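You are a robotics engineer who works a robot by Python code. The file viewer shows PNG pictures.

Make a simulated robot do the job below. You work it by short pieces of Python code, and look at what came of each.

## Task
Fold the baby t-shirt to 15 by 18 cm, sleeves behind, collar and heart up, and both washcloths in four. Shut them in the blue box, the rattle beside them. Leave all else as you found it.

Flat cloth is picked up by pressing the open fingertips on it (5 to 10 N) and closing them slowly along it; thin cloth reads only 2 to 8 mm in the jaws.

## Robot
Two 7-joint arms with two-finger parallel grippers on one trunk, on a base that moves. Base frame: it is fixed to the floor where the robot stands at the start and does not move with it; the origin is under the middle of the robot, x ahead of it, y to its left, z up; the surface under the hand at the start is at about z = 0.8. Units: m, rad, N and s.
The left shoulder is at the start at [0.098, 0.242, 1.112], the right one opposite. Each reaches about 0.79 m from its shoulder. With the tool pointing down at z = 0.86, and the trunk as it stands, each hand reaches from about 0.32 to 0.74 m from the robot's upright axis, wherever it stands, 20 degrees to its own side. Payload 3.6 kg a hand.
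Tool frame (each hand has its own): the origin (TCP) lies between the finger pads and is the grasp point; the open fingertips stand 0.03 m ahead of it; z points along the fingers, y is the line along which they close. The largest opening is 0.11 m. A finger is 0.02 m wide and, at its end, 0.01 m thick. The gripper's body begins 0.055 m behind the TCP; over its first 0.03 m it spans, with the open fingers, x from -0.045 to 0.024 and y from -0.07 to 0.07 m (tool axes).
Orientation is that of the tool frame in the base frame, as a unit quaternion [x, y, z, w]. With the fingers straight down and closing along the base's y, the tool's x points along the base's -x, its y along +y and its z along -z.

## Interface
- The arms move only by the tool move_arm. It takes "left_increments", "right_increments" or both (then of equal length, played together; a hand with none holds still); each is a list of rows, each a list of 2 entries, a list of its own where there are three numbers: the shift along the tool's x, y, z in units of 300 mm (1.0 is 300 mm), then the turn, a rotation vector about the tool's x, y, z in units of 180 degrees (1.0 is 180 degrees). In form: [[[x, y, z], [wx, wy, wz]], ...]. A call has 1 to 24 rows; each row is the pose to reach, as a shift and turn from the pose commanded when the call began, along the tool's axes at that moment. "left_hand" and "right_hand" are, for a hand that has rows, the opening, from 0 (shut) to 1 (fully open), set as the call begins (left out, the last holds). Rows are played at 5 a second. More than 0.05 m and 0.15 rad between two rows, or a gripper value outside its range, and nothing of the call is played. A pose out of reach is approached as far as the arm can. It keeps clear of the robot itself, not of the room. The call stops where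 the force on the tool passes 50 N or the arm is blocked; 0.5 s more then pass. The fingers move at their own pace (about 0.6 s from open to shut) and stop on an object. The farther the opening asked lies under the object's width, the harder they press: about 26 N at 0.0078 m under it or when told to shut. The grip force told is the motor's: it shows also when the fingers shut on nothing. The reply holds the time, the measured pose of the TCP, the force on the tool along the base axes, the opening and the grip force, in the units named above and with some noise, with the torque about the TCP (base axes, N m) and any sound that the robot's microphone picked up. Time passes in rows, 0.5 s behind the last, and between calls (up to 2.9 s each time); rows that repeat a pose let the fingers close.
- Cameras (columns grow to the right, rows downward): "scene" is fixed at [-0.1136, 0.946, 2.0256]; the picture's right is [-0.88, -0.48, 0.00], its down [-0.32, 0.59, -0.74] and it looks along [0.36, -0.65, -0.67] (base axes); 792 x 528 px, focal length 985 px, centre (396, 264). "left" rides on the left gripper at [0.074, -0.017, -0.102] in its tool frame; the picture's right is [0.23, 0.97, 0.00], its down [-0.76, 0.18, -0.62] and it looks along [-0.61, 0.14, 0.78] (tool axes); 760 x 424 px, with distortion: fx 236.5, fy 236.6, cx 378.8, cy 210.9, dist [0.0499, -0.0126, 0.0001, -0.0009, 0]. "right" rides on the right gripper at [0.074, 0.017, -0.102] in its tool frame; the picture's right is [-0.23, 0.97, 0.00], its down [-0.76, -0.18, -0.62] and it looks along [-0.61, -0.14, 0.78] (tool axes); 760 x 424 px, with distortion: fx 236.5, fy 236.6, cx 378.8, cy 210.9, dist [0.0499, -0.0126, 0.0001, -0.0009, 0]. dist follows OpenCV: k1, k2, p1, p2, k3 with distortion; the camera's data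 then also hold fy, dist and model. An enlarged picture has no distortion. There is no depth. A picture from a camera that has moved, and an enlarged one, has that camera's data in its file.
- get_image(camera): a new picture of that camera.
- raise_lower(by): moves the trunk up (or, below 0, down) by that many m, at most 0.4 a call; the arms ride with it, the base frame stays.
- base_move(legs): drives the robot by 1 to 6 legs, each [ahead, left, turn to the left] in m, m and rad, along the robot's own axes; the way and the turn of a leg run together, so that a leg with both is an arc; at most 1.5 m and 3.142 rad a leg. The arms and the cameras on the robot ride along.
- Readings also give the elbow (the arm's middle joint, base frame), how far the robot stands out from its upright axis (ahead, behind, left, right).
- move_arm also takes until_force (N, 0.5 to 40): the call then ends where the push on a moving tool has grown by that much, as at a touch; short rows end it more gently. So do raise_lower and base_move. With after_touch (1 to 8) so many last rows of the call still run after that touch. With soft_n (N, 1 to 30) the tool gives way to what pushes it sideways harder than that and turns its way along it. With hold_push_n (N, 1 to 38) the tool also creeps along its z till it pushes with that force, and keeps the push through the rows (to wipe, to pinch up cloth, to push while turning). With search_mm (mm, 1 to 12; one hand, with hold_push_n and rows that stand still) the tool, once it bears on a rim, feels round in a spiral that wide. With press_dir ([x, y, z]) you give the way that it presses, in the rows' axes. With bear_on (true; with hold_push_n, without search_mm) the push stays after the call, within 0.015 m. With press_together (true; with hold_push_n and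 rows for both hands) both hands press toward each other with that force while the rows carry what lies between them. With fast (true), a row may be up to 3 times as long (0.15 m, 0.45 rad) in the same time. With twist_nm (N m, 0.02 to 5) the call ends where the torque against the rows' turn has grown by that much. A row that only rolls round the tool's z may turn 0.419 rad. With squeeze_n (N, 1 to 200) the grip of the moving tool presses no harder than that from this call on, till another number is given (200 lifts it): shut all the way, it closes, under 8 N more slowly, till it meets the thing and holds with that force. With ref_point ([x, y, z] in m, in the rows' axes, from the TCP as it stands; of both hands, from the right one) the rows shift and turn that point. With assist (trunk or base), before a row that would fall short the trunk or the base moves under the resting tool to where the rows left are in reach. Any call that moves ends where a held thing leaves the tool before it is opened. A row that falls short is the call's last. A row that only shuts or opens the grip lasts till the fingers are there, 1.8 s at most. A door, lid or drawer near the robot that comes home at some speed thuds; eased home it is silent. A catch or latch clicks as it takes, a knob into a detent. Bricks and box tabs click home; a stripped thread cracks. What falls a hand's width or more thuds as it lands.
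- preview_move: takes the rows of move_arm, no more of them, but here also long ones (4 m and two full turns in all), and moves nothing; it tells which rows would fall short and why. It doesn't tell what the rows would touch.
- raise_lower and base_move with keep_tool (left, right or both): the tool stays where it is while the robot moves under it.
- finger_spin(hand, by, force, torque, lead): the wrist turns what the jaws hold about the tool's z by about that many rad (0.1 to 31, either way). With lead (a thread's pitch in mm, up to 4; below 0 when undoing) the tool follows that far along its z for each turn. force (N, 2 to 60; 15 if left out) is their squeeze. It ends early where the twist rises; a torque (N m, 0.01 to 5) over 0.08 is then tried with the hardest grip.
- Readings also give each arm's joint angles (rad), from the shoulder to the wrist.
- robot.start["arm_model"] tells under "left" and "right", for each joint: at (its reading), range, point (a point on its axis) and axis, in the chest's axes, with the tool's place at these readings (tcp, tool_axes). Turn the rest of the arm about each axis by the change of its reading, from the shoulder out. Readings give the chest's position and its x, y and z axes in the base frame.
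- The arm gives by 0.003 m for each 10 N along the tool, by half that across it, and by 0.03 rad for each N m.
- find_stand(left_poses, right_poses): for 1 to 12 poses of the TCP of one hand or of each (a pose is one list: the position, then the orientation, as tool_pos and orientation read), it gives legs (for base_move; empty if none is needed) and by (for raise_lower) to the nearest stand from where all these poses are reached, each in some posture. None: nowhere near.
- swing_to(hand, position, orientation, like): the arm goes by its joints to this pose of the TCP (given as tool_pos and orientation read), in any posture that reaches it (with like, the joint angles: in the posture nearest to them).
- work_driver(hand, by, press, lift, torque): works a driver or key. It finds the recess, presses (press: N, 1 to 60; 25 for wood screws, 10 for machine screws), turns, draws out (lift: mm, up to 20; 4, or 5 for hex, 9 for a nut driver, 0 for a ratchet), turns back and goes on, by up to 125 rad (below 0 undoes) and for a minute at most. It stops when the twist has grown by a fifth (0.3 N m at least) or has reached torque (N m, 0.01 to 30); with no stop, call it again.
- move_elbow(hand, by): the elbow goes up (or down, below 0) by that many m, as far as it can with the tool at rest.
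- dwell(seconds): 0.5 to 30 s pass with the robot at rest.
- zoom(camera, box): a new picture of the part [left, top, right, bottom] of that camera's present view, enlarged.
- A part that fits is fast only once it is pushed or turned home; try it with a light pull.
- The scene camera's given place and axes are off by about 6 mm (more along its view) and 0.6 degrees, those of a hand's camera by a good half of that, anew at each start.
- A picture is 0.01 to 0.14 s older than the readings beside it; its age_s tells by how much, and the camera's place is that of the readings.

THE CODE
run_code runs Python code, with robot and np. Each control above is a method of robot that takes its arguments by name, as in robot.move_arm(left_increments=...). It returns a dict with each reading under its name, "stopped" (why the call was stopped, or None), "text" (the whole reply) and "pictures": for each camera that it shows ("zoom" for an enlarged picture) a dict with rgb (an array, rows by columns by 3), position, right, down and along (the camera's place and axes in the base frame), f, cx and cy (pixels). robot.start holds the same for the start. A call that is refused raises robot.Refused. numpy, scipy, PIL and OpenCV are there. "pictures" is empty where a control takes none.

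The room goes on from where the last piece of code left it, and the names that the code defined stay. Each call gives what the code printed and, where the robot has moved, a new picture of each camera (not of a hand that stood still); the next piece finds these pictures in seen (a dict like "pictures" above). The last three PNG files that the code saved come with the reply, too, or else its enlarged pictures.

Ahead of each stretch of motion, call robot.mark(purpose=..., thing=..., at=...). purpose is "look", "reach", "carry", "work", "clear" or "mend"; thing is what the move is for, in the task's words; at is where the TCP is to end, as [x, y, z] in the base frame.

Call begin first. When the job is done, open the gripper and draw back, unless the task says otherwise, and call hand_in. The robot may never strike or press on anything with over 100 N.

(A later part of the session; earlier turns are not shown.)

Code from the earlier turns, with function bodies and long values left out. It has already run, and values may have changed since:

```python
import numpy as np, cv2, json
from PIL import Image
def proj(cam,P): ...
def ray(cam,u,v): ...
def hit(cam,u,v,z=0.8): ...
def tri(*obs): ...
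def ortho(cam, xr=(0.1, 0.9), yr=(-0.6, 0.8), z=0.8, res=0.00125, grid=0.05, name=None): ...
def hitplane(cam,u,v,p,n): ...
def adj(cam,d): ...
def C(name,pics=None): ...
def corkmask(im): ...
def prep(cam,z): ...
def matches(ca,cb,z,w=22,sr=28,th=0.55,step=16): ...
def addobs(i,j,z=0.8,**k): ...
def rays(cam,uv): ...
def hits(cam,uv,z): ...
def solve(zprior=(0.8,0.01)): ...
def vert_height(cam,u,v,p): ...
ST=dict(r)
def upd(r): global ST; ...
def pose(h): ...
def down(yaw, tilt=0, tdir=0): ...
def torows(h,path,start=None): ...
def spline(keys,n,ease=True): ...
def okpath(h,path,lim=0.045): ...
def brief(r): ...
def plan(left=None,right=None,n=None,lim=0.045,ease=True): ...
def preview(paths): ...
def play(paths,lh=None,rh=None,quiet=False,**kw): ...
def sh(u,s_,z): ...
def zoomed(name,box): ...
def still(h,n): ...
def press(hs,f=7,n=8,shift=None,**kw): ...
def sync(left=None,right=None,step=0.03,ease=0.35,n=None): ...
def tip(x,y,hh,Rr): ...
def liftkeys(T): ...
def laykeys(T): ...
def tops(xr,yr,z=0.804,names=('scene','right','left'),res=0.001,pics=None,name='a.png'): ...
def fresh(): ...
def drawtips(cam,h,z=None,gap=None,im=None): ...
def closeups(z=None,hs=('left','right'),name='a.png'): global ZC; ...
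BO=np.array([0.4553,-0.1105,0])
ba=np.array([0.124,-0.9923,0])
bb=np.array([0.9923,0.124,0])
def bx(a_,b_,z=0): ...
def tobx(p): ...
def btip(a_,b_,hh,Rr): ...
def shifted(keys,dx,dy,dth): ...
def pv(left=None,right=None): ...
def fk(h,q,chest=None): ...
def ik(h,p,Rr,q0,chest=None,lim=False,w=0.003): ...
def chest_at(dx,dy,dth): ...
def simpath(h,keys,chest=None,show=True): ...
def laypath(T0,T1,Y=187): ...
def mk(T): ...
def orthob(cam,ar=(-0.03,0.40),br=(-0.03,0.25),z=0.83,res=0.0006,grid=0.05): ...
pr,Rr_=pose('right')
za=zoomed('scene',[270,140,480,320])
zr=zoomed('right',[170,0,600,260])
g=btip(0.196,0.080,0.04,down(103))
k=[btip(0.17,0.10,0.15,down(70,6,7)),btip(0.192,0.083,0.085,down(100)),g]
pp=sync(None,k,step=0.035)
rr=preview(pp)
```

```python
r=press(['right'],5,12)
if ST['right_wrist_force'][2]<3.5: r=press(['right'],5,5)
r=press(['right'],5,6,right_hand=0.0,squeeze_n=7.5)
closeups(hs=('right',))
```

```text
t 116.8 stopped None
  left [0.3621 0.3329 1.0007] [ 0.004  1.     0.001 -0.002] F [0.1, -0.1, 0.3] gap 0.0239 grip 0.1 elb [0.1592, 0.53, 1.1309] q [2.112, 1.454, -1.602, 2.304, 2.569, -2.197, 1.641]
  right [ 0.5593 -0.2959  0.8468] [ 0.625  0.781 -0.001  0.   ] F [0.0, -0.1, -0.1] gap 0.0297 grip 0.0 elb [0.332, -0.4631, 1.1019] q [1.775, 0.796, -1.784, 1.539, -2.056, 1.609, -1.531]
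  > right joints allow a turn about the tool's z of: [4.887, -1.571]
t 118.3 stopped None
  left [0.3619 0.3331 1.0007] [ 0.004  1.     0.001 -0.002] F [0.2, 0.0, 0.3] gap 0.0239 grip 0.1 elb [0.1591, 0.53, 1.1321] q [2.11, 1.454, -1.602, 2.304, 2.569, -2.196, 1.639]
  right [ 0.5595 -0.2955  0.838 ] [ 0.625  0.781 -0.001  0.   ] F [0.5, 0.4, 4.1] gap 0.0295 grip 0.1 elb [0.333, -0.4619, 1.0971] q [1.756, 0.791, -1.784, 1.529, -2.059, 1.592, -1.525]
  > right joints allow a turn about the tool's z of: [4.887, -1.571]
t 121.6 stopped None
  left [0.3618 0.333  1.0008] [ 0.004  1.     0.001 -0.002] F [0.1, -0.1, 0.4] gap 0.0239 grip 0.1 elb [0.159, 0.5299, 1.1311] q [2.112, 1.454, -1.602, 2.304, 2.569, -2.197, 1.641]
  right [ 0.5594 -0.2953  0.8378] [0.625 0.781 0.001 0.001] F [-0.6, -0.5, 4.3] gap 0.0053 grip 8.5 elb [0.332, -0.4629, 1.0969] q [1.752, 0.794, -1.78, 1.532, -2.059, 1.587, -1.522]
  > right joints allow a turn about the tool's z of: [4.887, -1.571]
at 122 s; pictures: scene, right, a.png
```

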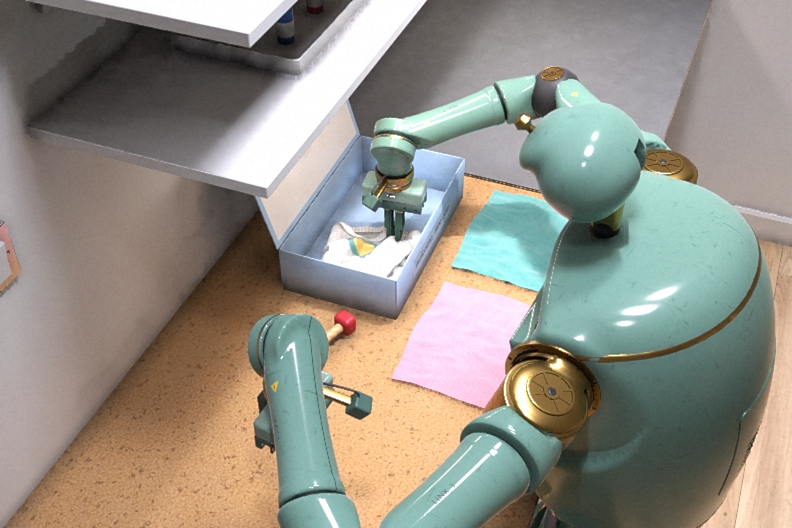

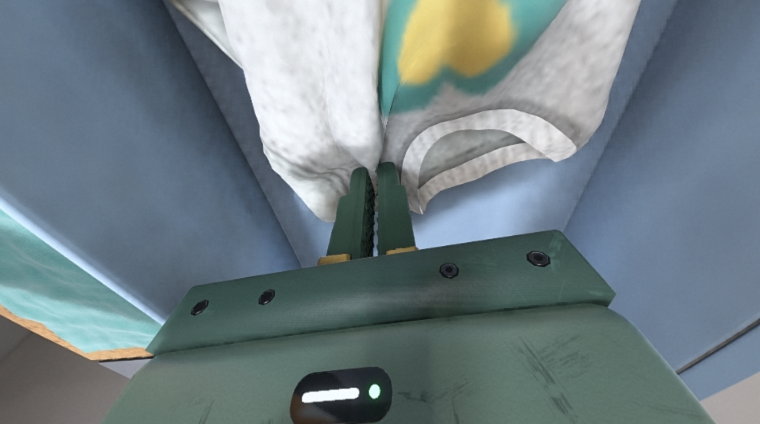

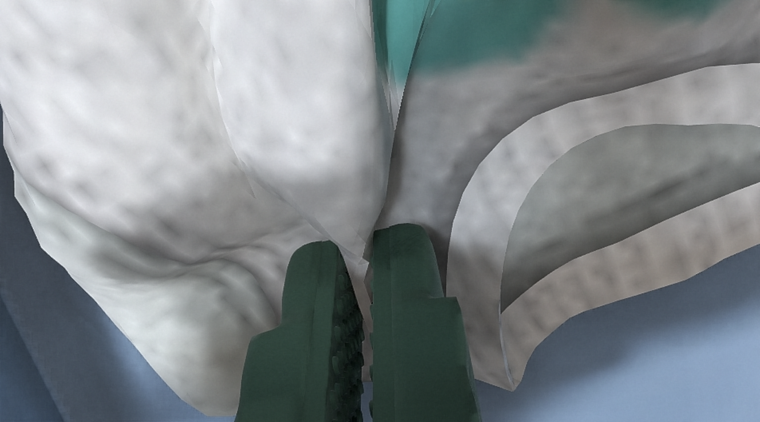

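```python
k=[btip(0.192,0.084,0.05,down(103)),btip(0.18,0.098,0.09,down(102)),btip(0.165,0.112,0.118,down(100))]
robot.mark(purpose='mend',thing='baby t-shirt',at=list(k[-1][0]))
r=play(sync(None,k,step=0.02),rh=0,squeeze_n=18)
za=zoomed('scene',[290,160,470,300]);zr=zoomed('right',[180,0,610,240])
```

```text
t 123.9 stopped None
  left [0.3622 0.3328 1.0008] [ 0.004  1.     0.001 -0.002] F [0.1, 0.0, 0.4] gap 0.0239 grip 0.0 elb [0.159, 0.5299, 1.1311] q [2.112, 1.454, -1.602, 2.304, 2.569, -2.197, 1.641]
  right [ 0.5866 -0.2601  0.9455] [ 0.64   0.768 -0.002  0.001] F [0.0, -0.1, -0.2] gap 0.0048 grip 14.2 elb [0.3539, -0.4312, 1.1512] q [1.963, 0.668, -1.766, 1.426, -2.0, 1.822, -1.588]
  > right joints allow a turn about the tool's z of: [4.887, -1.396]
at 124 s; pictures: scene, right, 173_zoom.png, 174_zoom.png
```

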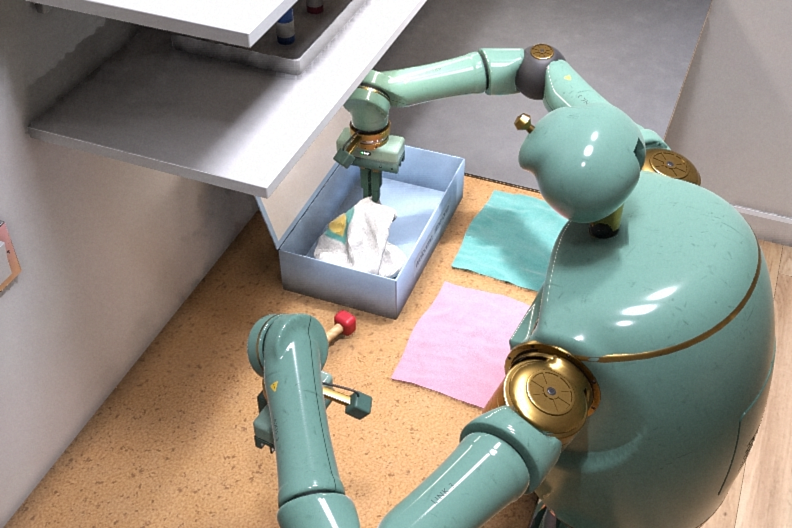

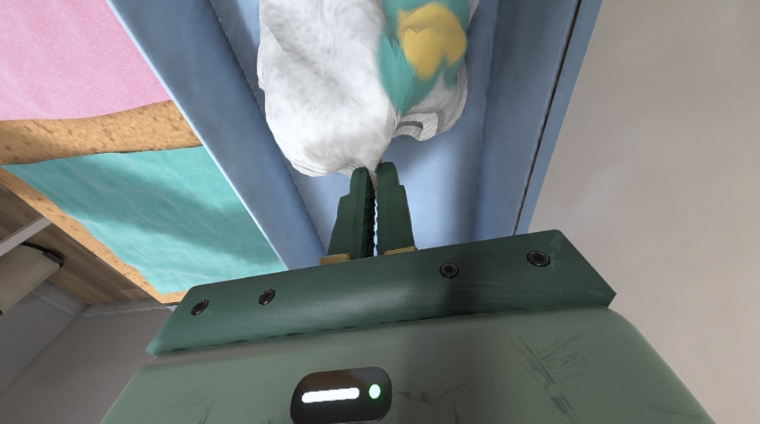

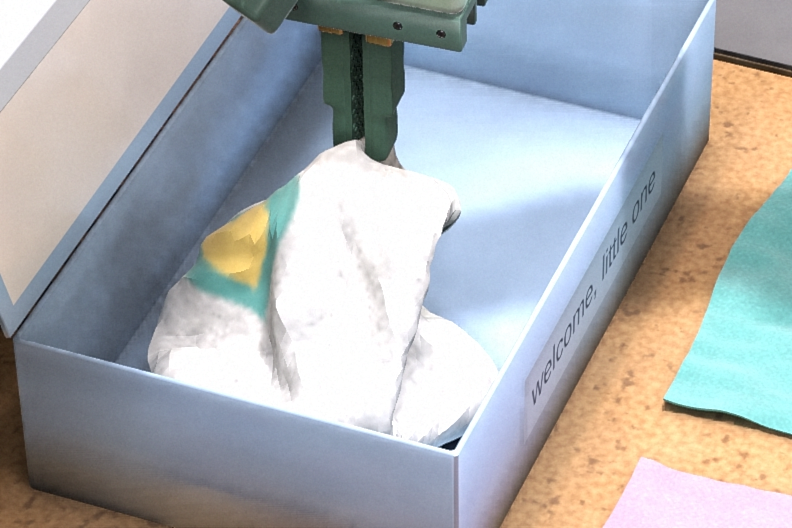

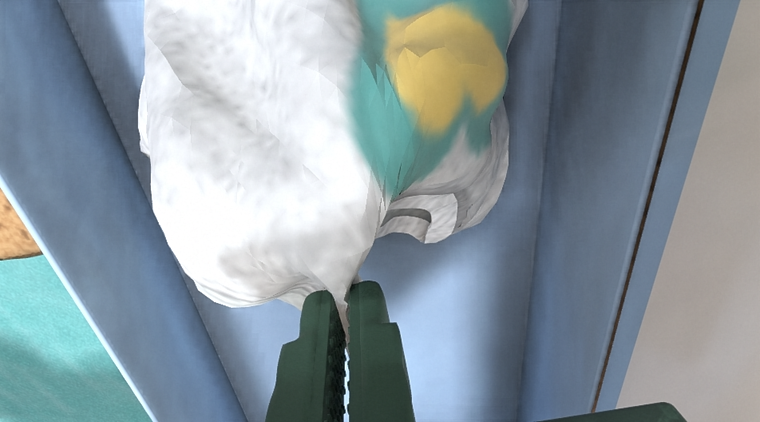

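```python
k=[btip(0.145,0.098,0.185,down(70,20,7)),btip(0.115,0.045,0.265,down(35,38,7)),btip(0.08,-0.02,0.335,down(15,42,7)),btip(0.03,-0.05,0.44,down(10,42,7))]
simpath('right',k)
robot.mark(purpose='mend',thing='baby t-shirt',at=list(k[-1][0]))
pp=sync(None,k,step=0.03);rr=preview(pp)
if 'every row' in rr['text']:
    r=play(pp);print('elbow',tobx(ST['right_elbow']))
```

```text
[ 1.99  0.85 -1.58  1.84 -2.21  1.75 -0.76] err 0.000 elbow [ 0.345 -0.183  1.157] wrist [0.145 0.023 1.192]
[ 2.03  0.96 -1.37  2.25 -2.41  1.86  0.08] err 0.000 elbow [ 0.366 -0.215  1.165] wrist [ 0.115 -0.09   1.238]
[ 2.2   0.89 -1.2   2.37 -2.35  2.12  0.48] err 0.000 elbow [ 0.351 -0.211  1.207] wrist [ 0.08  -0.167  1.298]
[ 2.48  0.66 -1.16  2.1  -2.24  2.32  0.47] err 0.000 elbow [ 0.296 -0.204  1.289] wrist [ 0.03  -0.197  1.403]
23 every row is in reach
t 129.0 stopped None
  left [0.3621 0.3329 1.0007] [ 0.004  1.     0.001 -0.002] F [0.2, 0.1, 0.4] gap 0.0239 grip 0.0 elb [0.159, 0.5299, 1.1311] q [2.11, 1.454, -1.602, 2.304, 2.569, -2.197, 1.641]
  right [ 0.3895 -0.1482  1.2626] [ 0.93   0.079  0.359 -0.012] F [-0.7, 0.2, 0.0] gap 0.0041 grip 14.6 elb [0.2868, -0.429, 1.2921] q [2.498, 0.654, -1.173, 2.098, -2.231, 2.311, 0.482]
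  > right joints allow a turn about the tool's z of: [2.793, -3.665]
elbow [ 0.2952 -0.2067  1.2921]
at 129 s; pictures: scene, right
```

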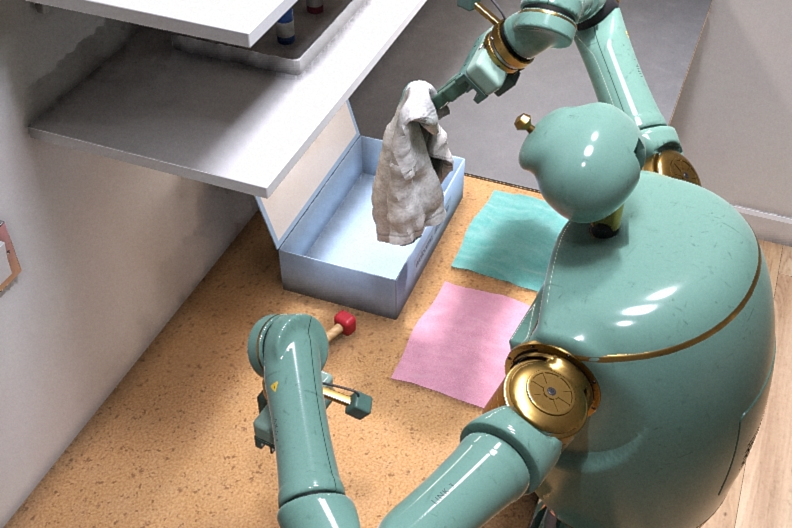

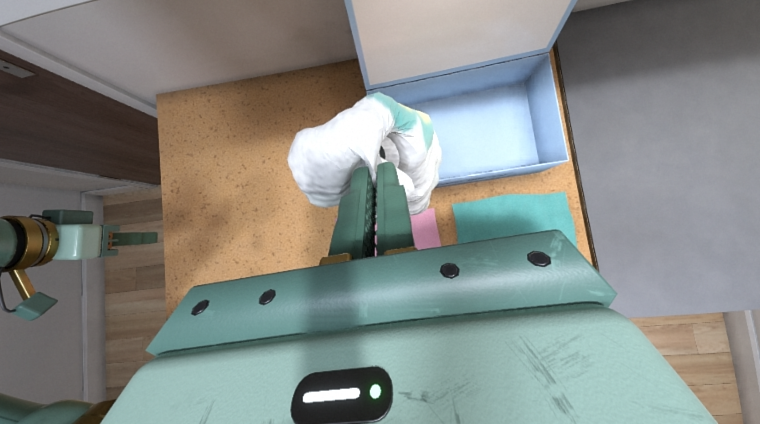

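```python
print({k:ST[k] for k in ('clock','robot x, y, heading','left_tool_pos','right_tool_pos','right_finger_gap')})
P5=dict(seen)
za=zoomed('scene',[300,60,560,260]);zr=zoomed('right',[230,60,520,230])
for uv in [(235,480),(320,485),(430,410)]:
    print(uv,[np.round(hitplane(za,*uv,np.array([xx,0,0]),np.array([1.,0,0])),3) for xx in (0.38,0.42,0.46)])
Sc=C('scene');print('box corners now',tobx(hit(Sc,395.5,281,0.893)),tobx(hit(Sc,465,158,0.893)))
```

```text
{'clock': 129.0, 'robot x, y, heading': [0.004, -0.019, -0.006], 'left_tool_pos': [0.3621, 0.3329, 1.0007], 'right_tool_pos': [0.3895, -0.1482, 1.2626], 'right_finger_gap': 0.0041}
(235, 480) [array([0.38 , 0.105, 1.174]), array([0.42 , 0.036, 1.105]), array([ 0.46 , -0.032,  1.037])]
(320, 485) [array([0.38 , 0.014, 1.101]), array([ 0.42 , -0.061,  1.027]), array([ 0.46 , -0.137,  0.952])]
(430, 410) [array([ 0.38 , -0.123,  1.053]), array([ 0.42 , -0.21 ,  0.975]), array([ 0.46 , -0.297,  0.897])]
box corners now [-0.0019  0.0007  0.893 ] [ 0.3701 -0.0003  0.893 ]
at 132 s; pictures: 179_zoom.png, 180_zoom.png
```

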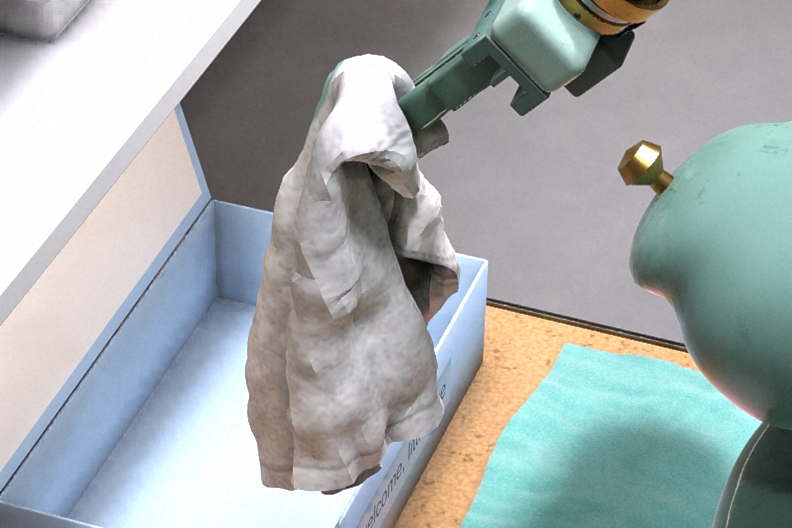

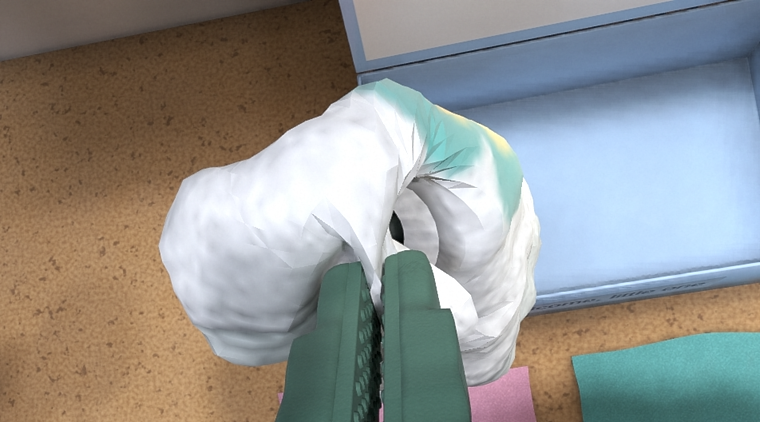

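```python
robot.mark(purpose='mend',thing='baby t-shirt',at=[0.46,0.30,0.87])
r=upd(robot.base_move(legs=[[-0.128,0.288,0.006]]));brief(r);print(r['robot x, y, heading'])
k=[tip(0.22,0.25,0.38,down(15,38,5)),tip(0.19,0.30,0.31,down(18,30,5)),tip(0.24,0.30,0.255,down(18,25,5)),tip(0.33,0.30,0.185,down(15,15,5)),tip(0.42,0.30,0.105,down(10,5,5)),tip(0.46,0.30,0.045,down(8,0,5))]
simpath('right',k)
pp=sync(None,k,step=0.03);rr=preview(pp)
```

```text
t 134.5 stopped None
  left [0.2282 0.6273 1.0006] [ 0.     1.     0.001 -0.002] F [0.3, 0.1, 0.4] gap 0.0239 grip 0.1 elb [0.024, 0.8219, 1.1309] q [2.112, 1.454, -1.602, 2.304, 2.569, -2.197, 1.641]
  right [0.2599 0.1461 1.2625] [ 0.929  0.083  0.36  -0.013] F [-0.6, 0.3, 0.6] gap 0.0041 grip 14.4 elb [0.16, -0.1361, 1.2909] q [2.498, 0.656, -1.173, 2.098, -2.231, 2.311, 0.482]
[-0.1338, 0.2703, 0.002]
[ 2.46  0.27 -1.16  2.14 -2.24  2.37  0.78] err 0.000 elbow [-0.117 -0.243  1.312] wrist [-0.392 -0.324  1.353]
[ 2.31  0.05 -1.2   2.14 -2.25  2.34  0.95] err 0.000 elbow [-0.181 -0.203  1.278] wrist [-0.444 -0.322  1.301]
[ 2.15  0.12 -1.33  2.11 -2.32  2.22  0.89] err 0.000 elbow [-0.159 -0.18   1.228] wrist [-0.437 -0.256  1.254]
[ 1.95  0.18 -1.46  1.83 -2.33  2.05  0.7 ] err 0.000 elbow [-0.139 -0.166  1.165] wrist [-0.425 -0.13   1.198]
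[ 1.79  0.09 -1.53  1.32 -2.28  1.92  0.44] err 0.000 elbow [-0.167 -0.157  1.113] wrist [-0.412 -0.003  1.124]
[ 1.69 -0.05 -1.56  0.92 -2.24  1.84  0.25] err 0.000 elbow [-0.21  -0.156  1.081] wrist [-0.407  0.055  1.065]
31 right hand would fall short: row 6, 7, 8, 9, 10, 11, 12 (row 6: the arm would meet the robot's body; short by 0.005 m and 0.0 rad; another posture of the arm reaches the last pose; with assist the robot looks for a place from which the rows are in reach)
at 136 s; pictures: scene, right, left
```

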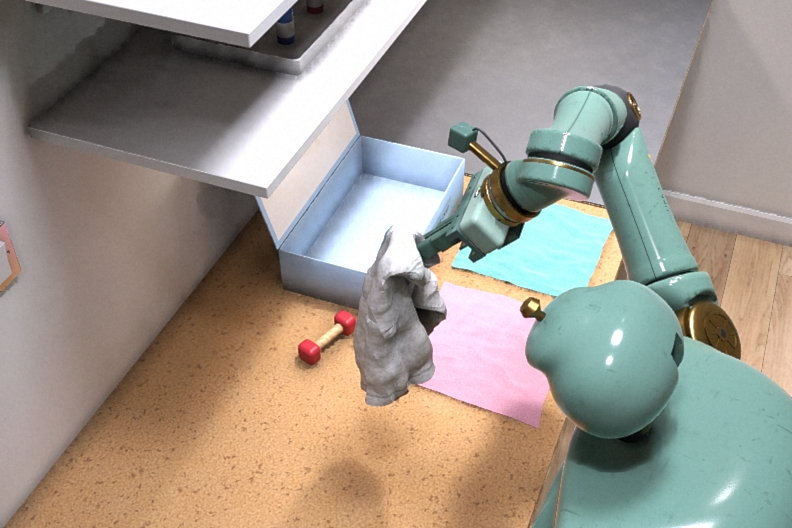

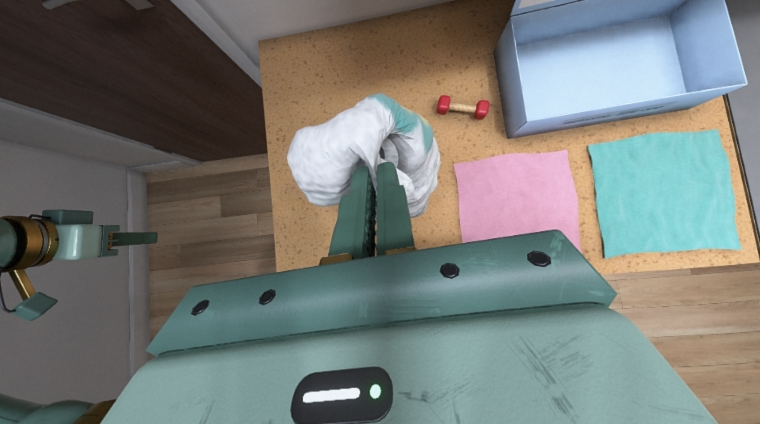

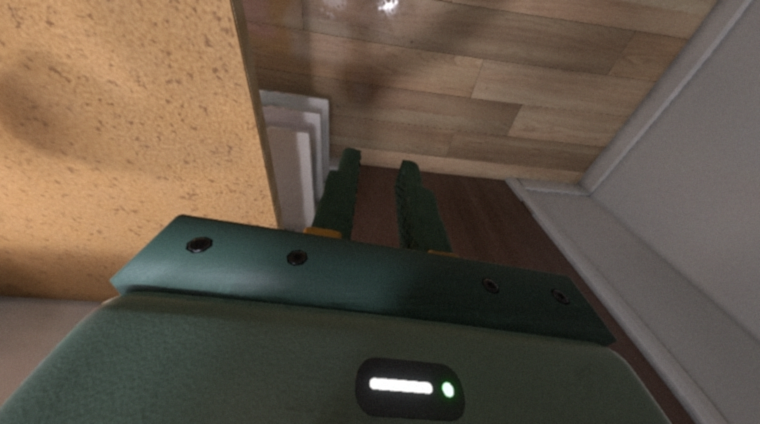

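```python
k=[tip(0.235,0.23,0.385,down(15,22,5)),tip(0.20,0.29,0.315,down(18,10,5)),tip(0.245,0.295,0.255,down(18,6,5)),tip(0.335,0.295,0.185,down(15,3,5)),tip(0.42,0.295,0.105,down(10,0,5)),tip(0.46,0.295,0.045,down(8,0,5))]
pp=sync(None,k,step=0.03);rr=preview(pp)
if 'every row' in rr['text']:
    r=play(pp)
    F=fresh();tops((0.08,0.6),(0.03,0.53),z=0.81,pics=F,names=('scene','right'))
```

```text
29 every row is in reach
t 140.8 stopped None
  left [0.2282 0.6271 1.0007] [ 0.     1.     0.001 -0.002] F [0.2, -0.1, 0.3] gap 0.0239 grip 0.0 elb [0.024, 0.822, 1.1322] q [2.11, 1.454, -1.602, 2.304, 2.567, -2.196, 1.639]
  right [0.2431 0.2943 1.083 ] [0.986 0.156 0.053 0.004] F [-0.2, -0.1, -0.2] gap 0.0041 grip 14.9 elb [0.2638, 0.0138, 1.2049] q [2.068, 0.154, -1.3, 1.89, -2.11, 2.236, 0.681]
  > right joints allow a turn about the tool's z of: [2.618, -3.665]
t 144.5 stopped None
  left [0.2284 0.6271 1.0006] [ 0.     1.     0.001 -0.002] F [0.3, 0.0, 0.5] gap 0.0239 grip 0.1 elb [0.024, 0.822, 1.1322] q [2.108, 1.454, -1.602, 2.304, 2.566, -2.194, 1.639]
  right [0.4591 0.2952 0.8747] [ 0.997  0.072 -0.003 -0.001] F [-0.3, -0.2, 0.2] gap 0.0041 grip 14.9 elb [0.2749, 0.0728, 1.0831] q [1.696, -0.031, -1.571, 0.937, -2.225, 1.841, 0.25]
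  > right joints allow a turn about the tool's z of: [2.967, -3.316]
at 147 s; pictures: scene, right, a.png
```

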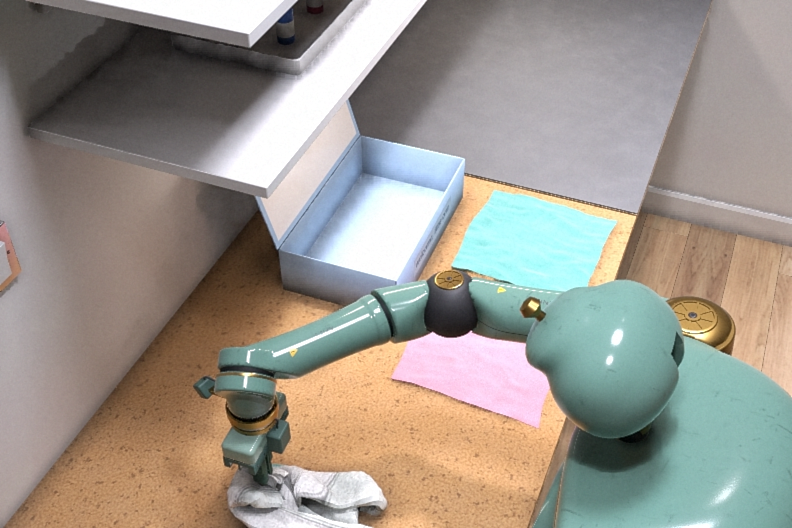

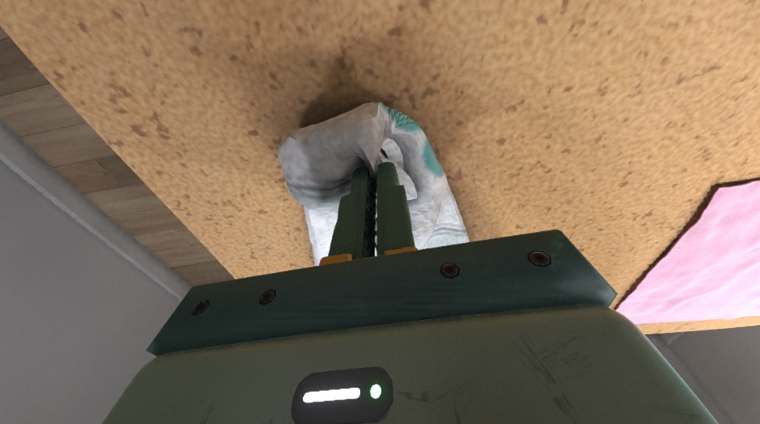

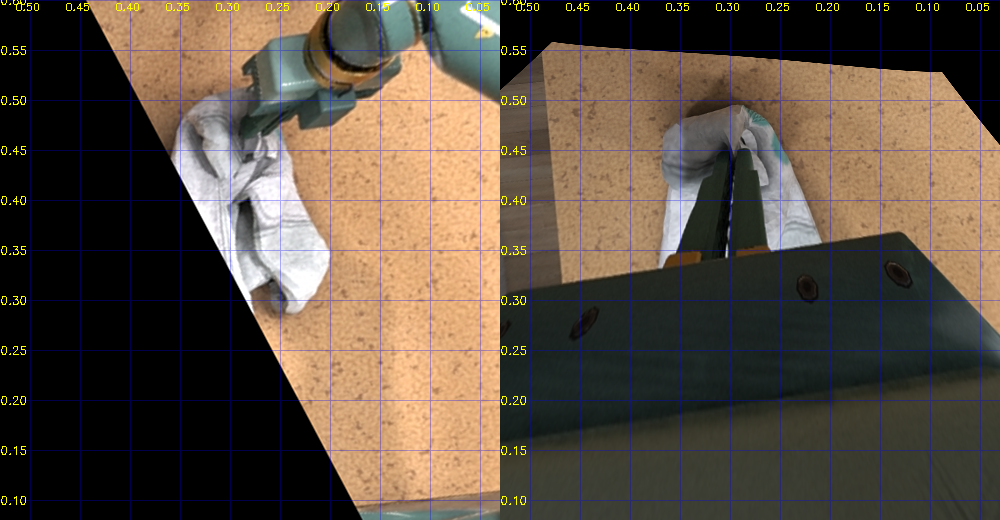

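```python
robot.mark(purpose='clear',thing='baby t-shirt',at=[0.41,0.20,1.0])
pr,Rr_=pose('right')
r=play({'right':[(pr+[0,0,-0.002*i],Rr_) for i in range(1,3)]},rh=0.034,quiet=True)
kr=[(pr+[0,0,0.06],down(8)),(np.array([0.44,0.25,0.985]),down(4)),(np.array([0.40,0.19,1.0]),down(0))]
kl=[(np.array([0.23,0.59,1.0]),down(180)),(np.array([0.235,0.50,1.01]),down(175)),(np.array([0.24,0.44,1.01]),down(170))]
pp=sync(kl,kr,step=0.04);rr=preview(pp)
if 'every row' in rr['text']:
    r=play(pp,lh=0.034)
    F=fresh();tops((0.1,0.56),(0.08,0.5),z=0.812,pics=F,res=0.0009)
```

```text
8 every row is in reach
t 150.6 stopped None
  left [0.2402 0.4399 1.0101] [ 0.085  0.996  0.001 -0.002] F [0.1, 0.4, 0.0] gap 0.0339 grip 0.1 elb [0.1869, 0.7229, 1.1839] q [2.108, 0.812, -1.571, 2.295, 2.524, -1.953, 1.948]
  right [0.3999 0.19   1.001 ] [ 1.     0.004  0.003 -0.001] F [0.3, 0.1, 0.2] gap 0.0342 grip 0.0 elb [0.2621, -0.0631, 1.151] q [1.918, 0.407, -1.492, 1.566, -2.175, 2.096, 0.454]
  > left joints allow a turn about the tool's z of: [5.411, -1.745]
  > right joints allow a turn about the tool's z of: [2.967, -3.491]
at 151 s; pictures: scene, right, left, a.png
```

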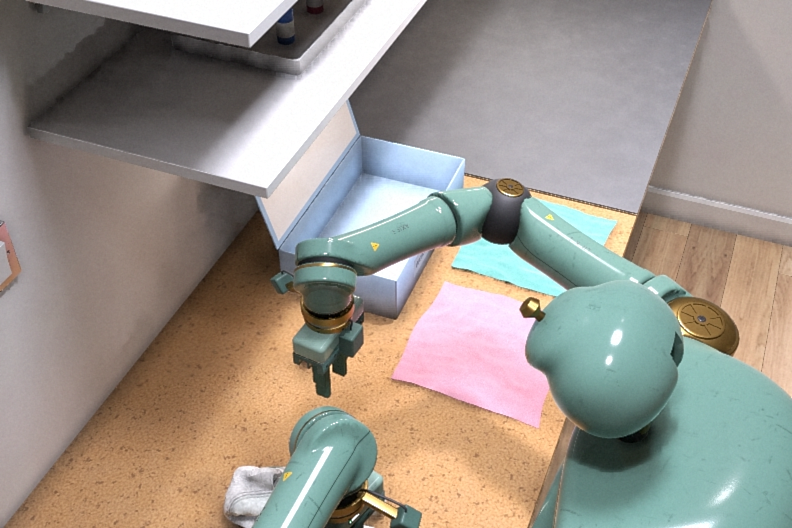

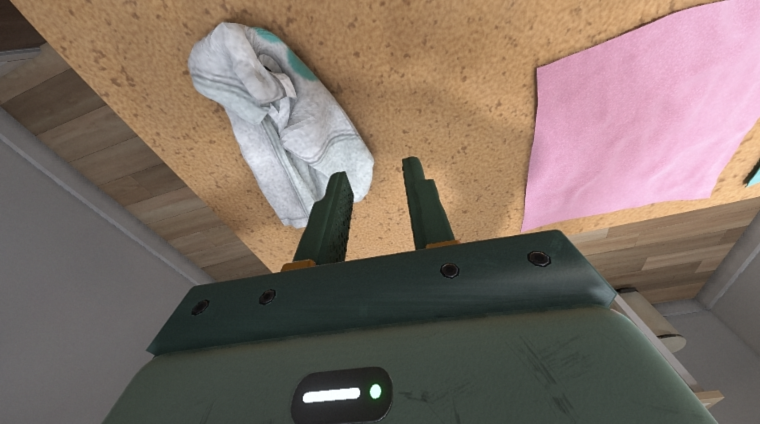

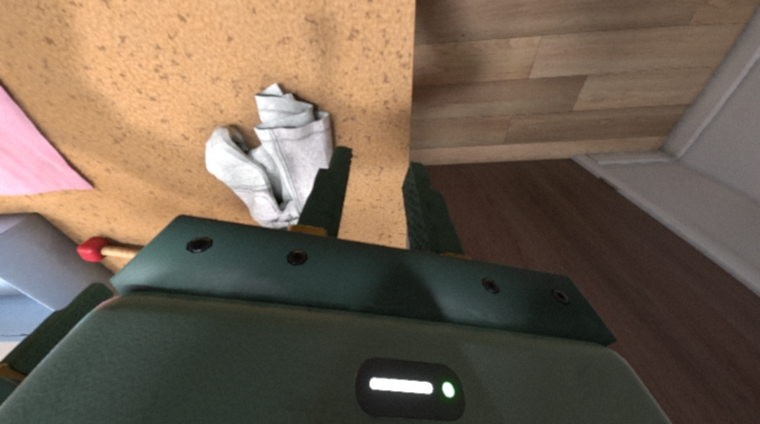

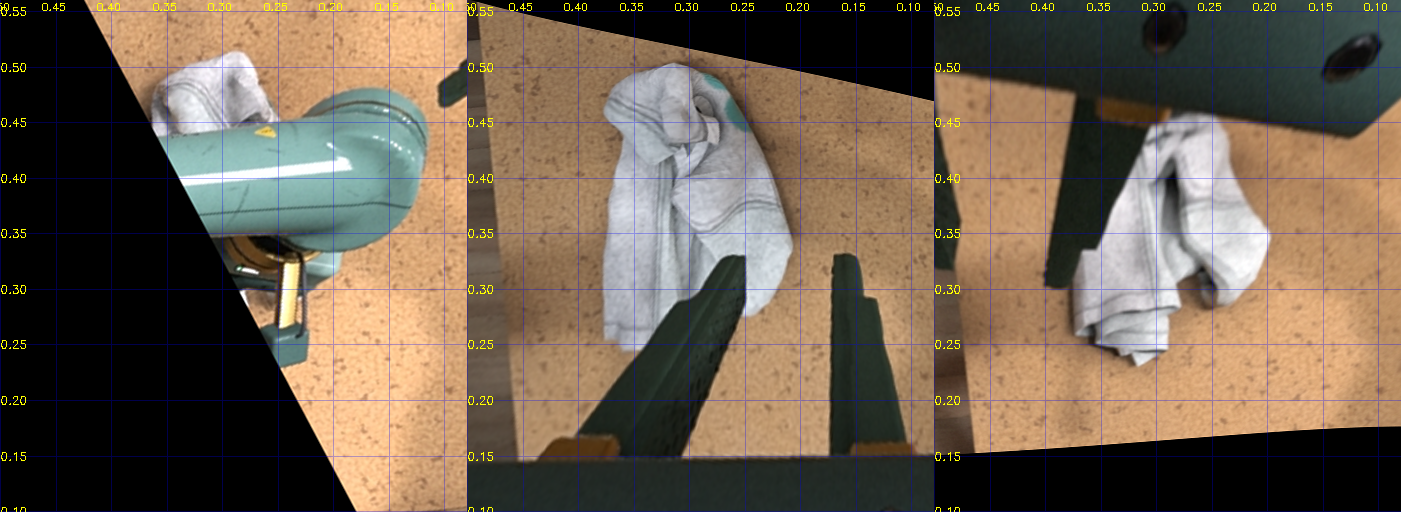

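```python
zr=zoomed('right',[150,10,430,166]);zr2=zoomed('right',[200,90,450,240]);zl=zoomed('left',[150,75,420,235])
```

```text
at 151 s; pictures: 198_zoom.png, 199_zoom.png, 200_zoom.png
```

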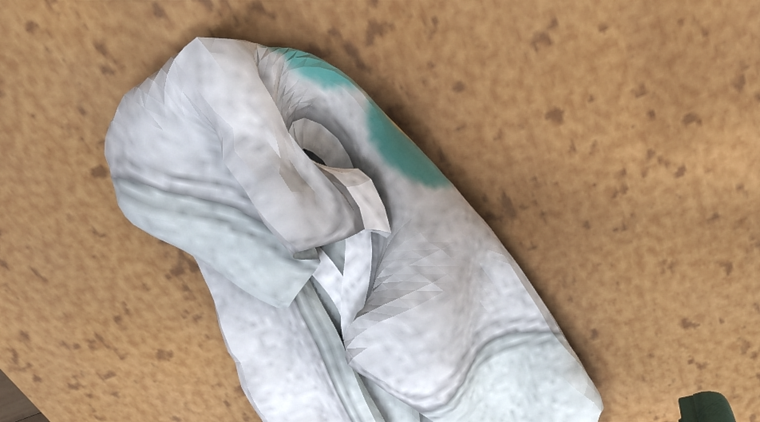

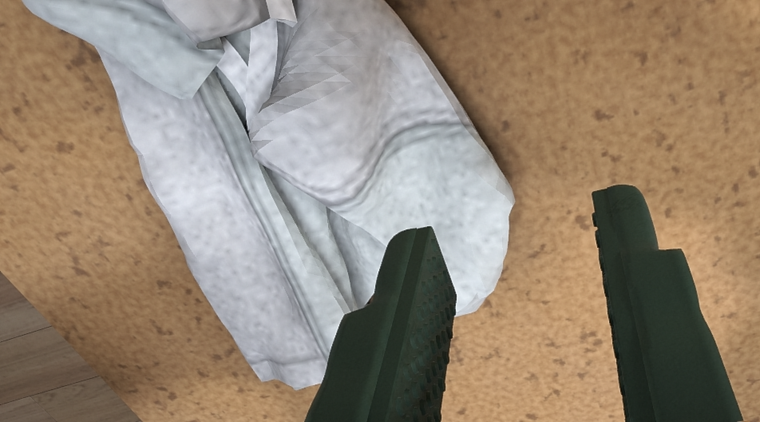

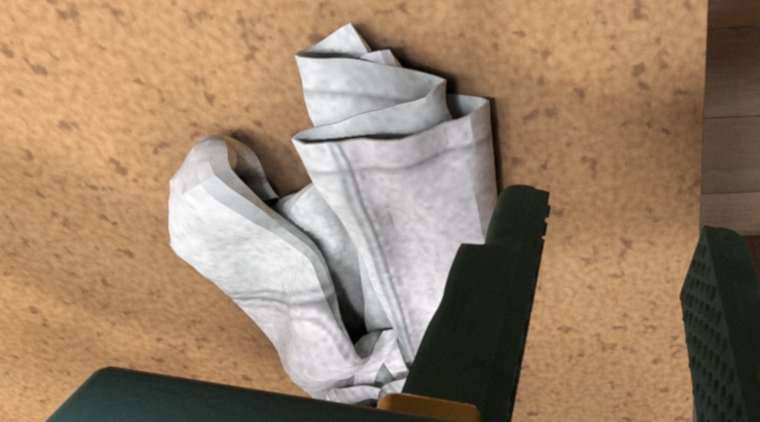

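```python
print('N elbow of sleeve',tri((zl,172,245),(zr2,514,200)))
print('N end',tri((zl,200,143),(zr2,478,313)))
print('N shoulder pt',tri((zl,338,300),(zr2,330,210)))
print('hem corner',tri((zl,493,97),(zr2,262,380)))
for zz in(0.81,0.83,0.85): print(zz,hit(zr,288,308,zz),hit(zr,312,256,zz),hit(zl,215,140,zz),hit(zl,275,198,zz),hit(zl,215,185,zz))
```

```text
N elbow of sleeve (array([0.34  , 0.2061, 0.8224]), array([0.0007, 0.0007]))
N end (array([0.2833, 0.2392, 0.8232]), array([0.0019, 0.0019]))
N shoulder pt (array([0.3598, 0.2882, 0.8331]), array([0.0038, 0.0038]))
hem corner (array([0.2567, 0.3758, 0.8138]), array([0.0019, 0.0019]))
0.81 [0.4099 0.3329 0.81  ] [0.4277 0.3116 0.81  ] [0.2876 0.2402 0.81  ] [0.3165 0.2609 0.81  ] [0.3112 0.2323 0.81  ]
0.83 [0.4144 0.3217 0.83  ] [0.431  0.3019 0.83  ] [0.2796 0.2527 0.83  ] [0.3066 0.272  0.83  ] [0.3016 0.2453 0.83  ]
0.85 [0.419  0.3105 0.85  ] [0.4343 0.2922 0.85  ] [0.2716 0.2652 0.85  ] [0.2967 0.2832 0.85  ] [0.292  0.2584 0.85  ]
at 151 s; pictures: none, as the robot has not moved
```

```python
gr=np.array([0.298,0.236,0.866])
robot.mark(purpose='mend',thing='baby t-shirt',at=[0.298,0.236,0.835])
kr=[(np.array([0.33,0.215,0.94]),down(-40)),(gr+[0,0,0.025],down(-56)),(gr,down(-58))]
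kl=[(np.array([0.30,0.47,1.005]),down(135)),(np.array([0.35,0.47,0.99]),down(108)),(np.array([0.37,0.46,0.98]),down(100))]
pp=sync(kl,kr,step=0.04);rr=preview(pp)
if 'every row' in rr['text']:
    r=play(pp);closeups(0.803,hs=('right',))
```

```text
13 every row is in reach
t 153.6 stopped None
  left [0.37   0.4593 0.9802] [ 0.644  0.765 -0.001  0.   ] F [0.0, 0.4, 0.6] gap 0.0339 grip 0.0 elb [0.2189, 0.6961, 1.1001] q [1.71, 0.698, -1.278, 1.822, 2.409, -2.293, 0.545]
  right [0.2977 0.2354 0.865 ] [ 0.874 -0.486  0.     0.004] F [0.1, -0.1, 0.0] gap 0.0342 grip 0.1 elb [0.257, -0.0489, 1.0299] q [1.504, 0.358, -1.442, 1.913, -2.524, 2.087, 1.834]
  > left joints allow a turn about the tool's z of: [3.84, -3.316]
  > right joints allow a turn about the tool's z of: [1.396, -5.236]
at 154 s; pictures: scene, right, left, a.png
```

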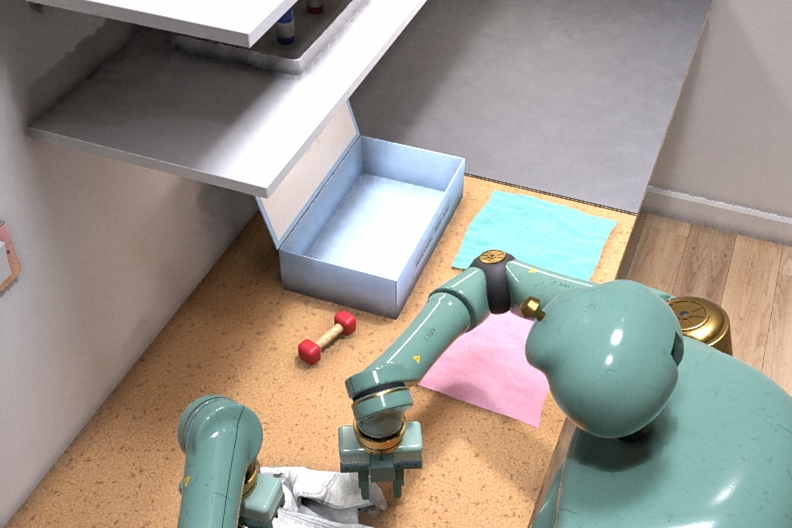

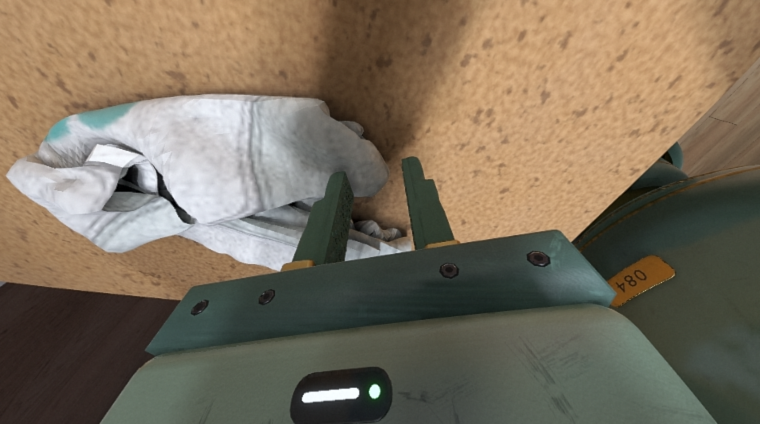

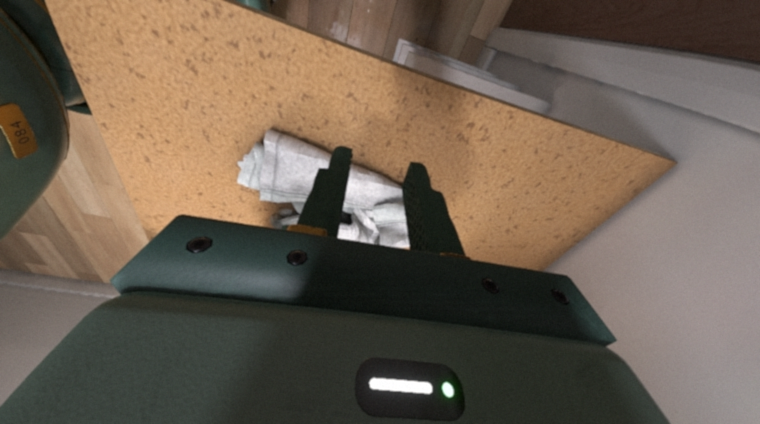

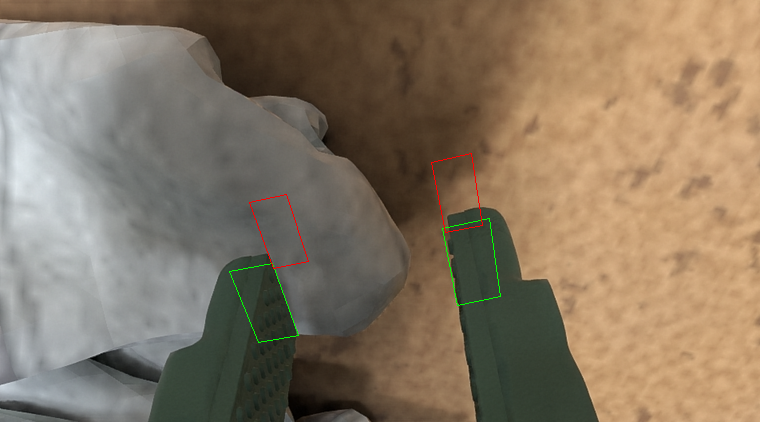

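```python
def pinch(hs,shift=None,f=7,n=8,close_shift=None,sq=7.5):
    r=press(hs,f,n,shift=shift)
    for i in range(3):
        low=[h for h in hs if ST[h+'_wrist_force'][2]<f*0.6]
        if not low: break
        r=press(low,f,4)
    args={}
    for h in hs:
        d=np.zeros(3) if not close_shift else np.array(close_shift[h],float);Rh=pose(h)[1];m=6 if not close_shift else 11
        args[h+'_increments']=[[list(map(float,Rh.inv().apply(d*min(1,i/8))/0.3)),[0,0,0]] for i in range(1,m+1)];args[h+'_hand']=0.0
    r=upd(robot.move_arm(**args,hold_push_n=f,squeeze_n=sq));brief(r);return r
r=pinch(['right'],shift={'right':[0.002,0.005,-0.02]})
if ST['right_finger_gap']>0.002:
    p=pose('right')[0]
    k=[tip(p[0]+0.005,p[1]-0.01,0.04,down(-55)),tip(0.35,0.175,0.075,down(-35)),tip(0.41,0.125,0.05,down(-12)),tip(0.43,0.11,0.035,down(-8))]
    r=play(sync(None,k,step=0.03),rh=0,squeeze_n=18)
    F=fresh();tops((0.15,0.6),(0.05,0.5),z=0.812,pics=F,res=0.0009)
```

```text
t 155.3 stopped None
  left [0.3699 0.4595 0.9806] [0.644 0.765 0.    0.001] F [0.0, 0.1, 0.6] gap 0.0339 grip 0.1 elb [0.2192, 0.6971, 1.1] q [1.71, 0.7, -1.276, 1.82, 2.407, -2.292, 0.546]
  right [0.3002 0.241  0.8328] [ 0.874 -0.486  0.003  0.002] F [0.0, -0.9, 6.0] gap 0.034 grip 0.1 elb [0.2529, -0.0432, 1.0111] q [1.443, 0.34, -1.473, 1.868, -2.569, 2.025, 1.845]
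  > right joints allow a turn about the tool's z of: [1.396, -5.236]
t 158.9 stopped None
  left [0.37   0.4597 0.9807] [0.644 0.765 0.    0.001] F [0.1, 0.1, 0.4] gap 0.0339 grip 0.0 elb [0.2192, 0.6971, 1.1] q [1.71, 0.7, -1.276, 1.822, 2.407, -2.292, 0.546]
  right [0.3015 0.2416 0.8322] [ 0.873 -0.487  0.003 -0.001] F [1.9, 0.8, 9.2] gap 0.0052 grip 8.9 elb [0.2521, -0.0441, 1.01] q [1.44, 0.344, -1.471, 1.868, -2.571, 2.018, 1.847]
  > right joints allow a turn about the tool's z of: [1.396, -5.236]
t 161.8 stopped None
  left [0.3702 0.4596 0.9806] [0.644 0.765 0.    0.001] F [0.1, 0.2, 0.4] gap 0.0339 grip 0.1 elb [0.2192, 0.6971, 1.1] q [1.71, 0.7, -1.276, 1.822, 2.407, -2.292, 0.546]
  right [0.4294 0.1098 0.861 ] [ 0.997 -0.071 -0.002  0.002] F [-0.1, 0.0, -0.2] gap 0.0048 grip 14.7 elb [0.2429, -0.1099, 1.0771] q [1.667, 0.569, -1.58, 1.525, -2.238, 1.806, 0.543]
  > right joints allow a turn about the tool's z of: [2.793, -3.665]
at 162 s; pictures: scene, right, a.png
```

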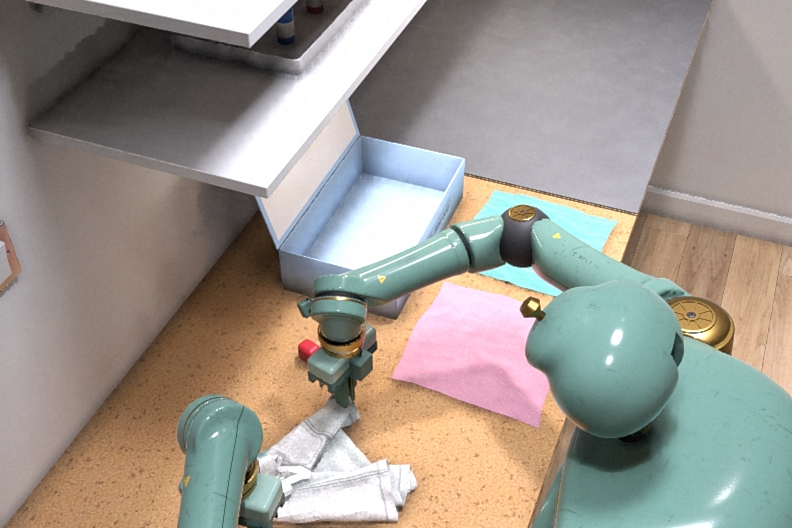

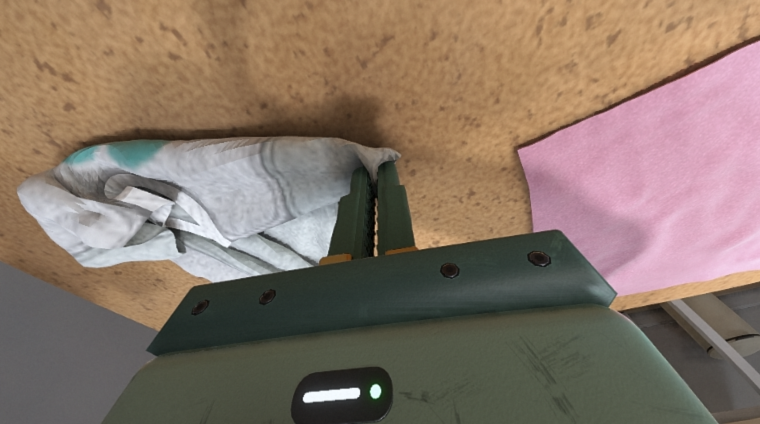

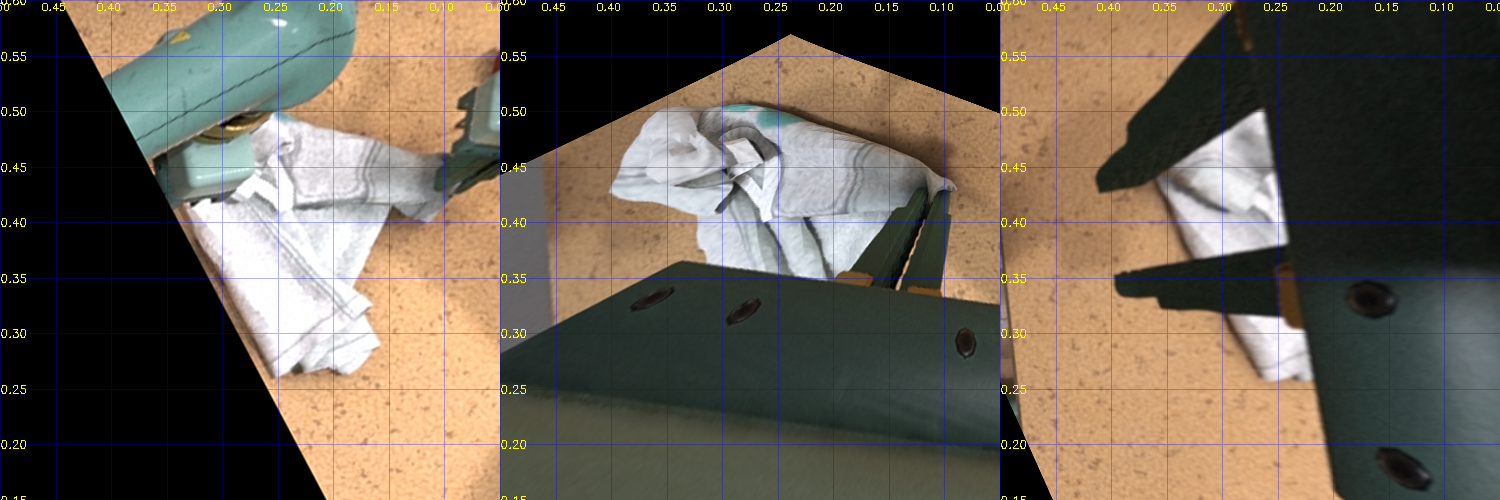

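```python
zr=zoomed('right',[0,130,270,290]);zl=zoomed('left',[290,150,470,255]);za=zoomed('scene',[230,400,422,528])
```

```text
at 162 s; pictures: 212_zoom.png, 213_zoom.png, 214_zoom.png
```

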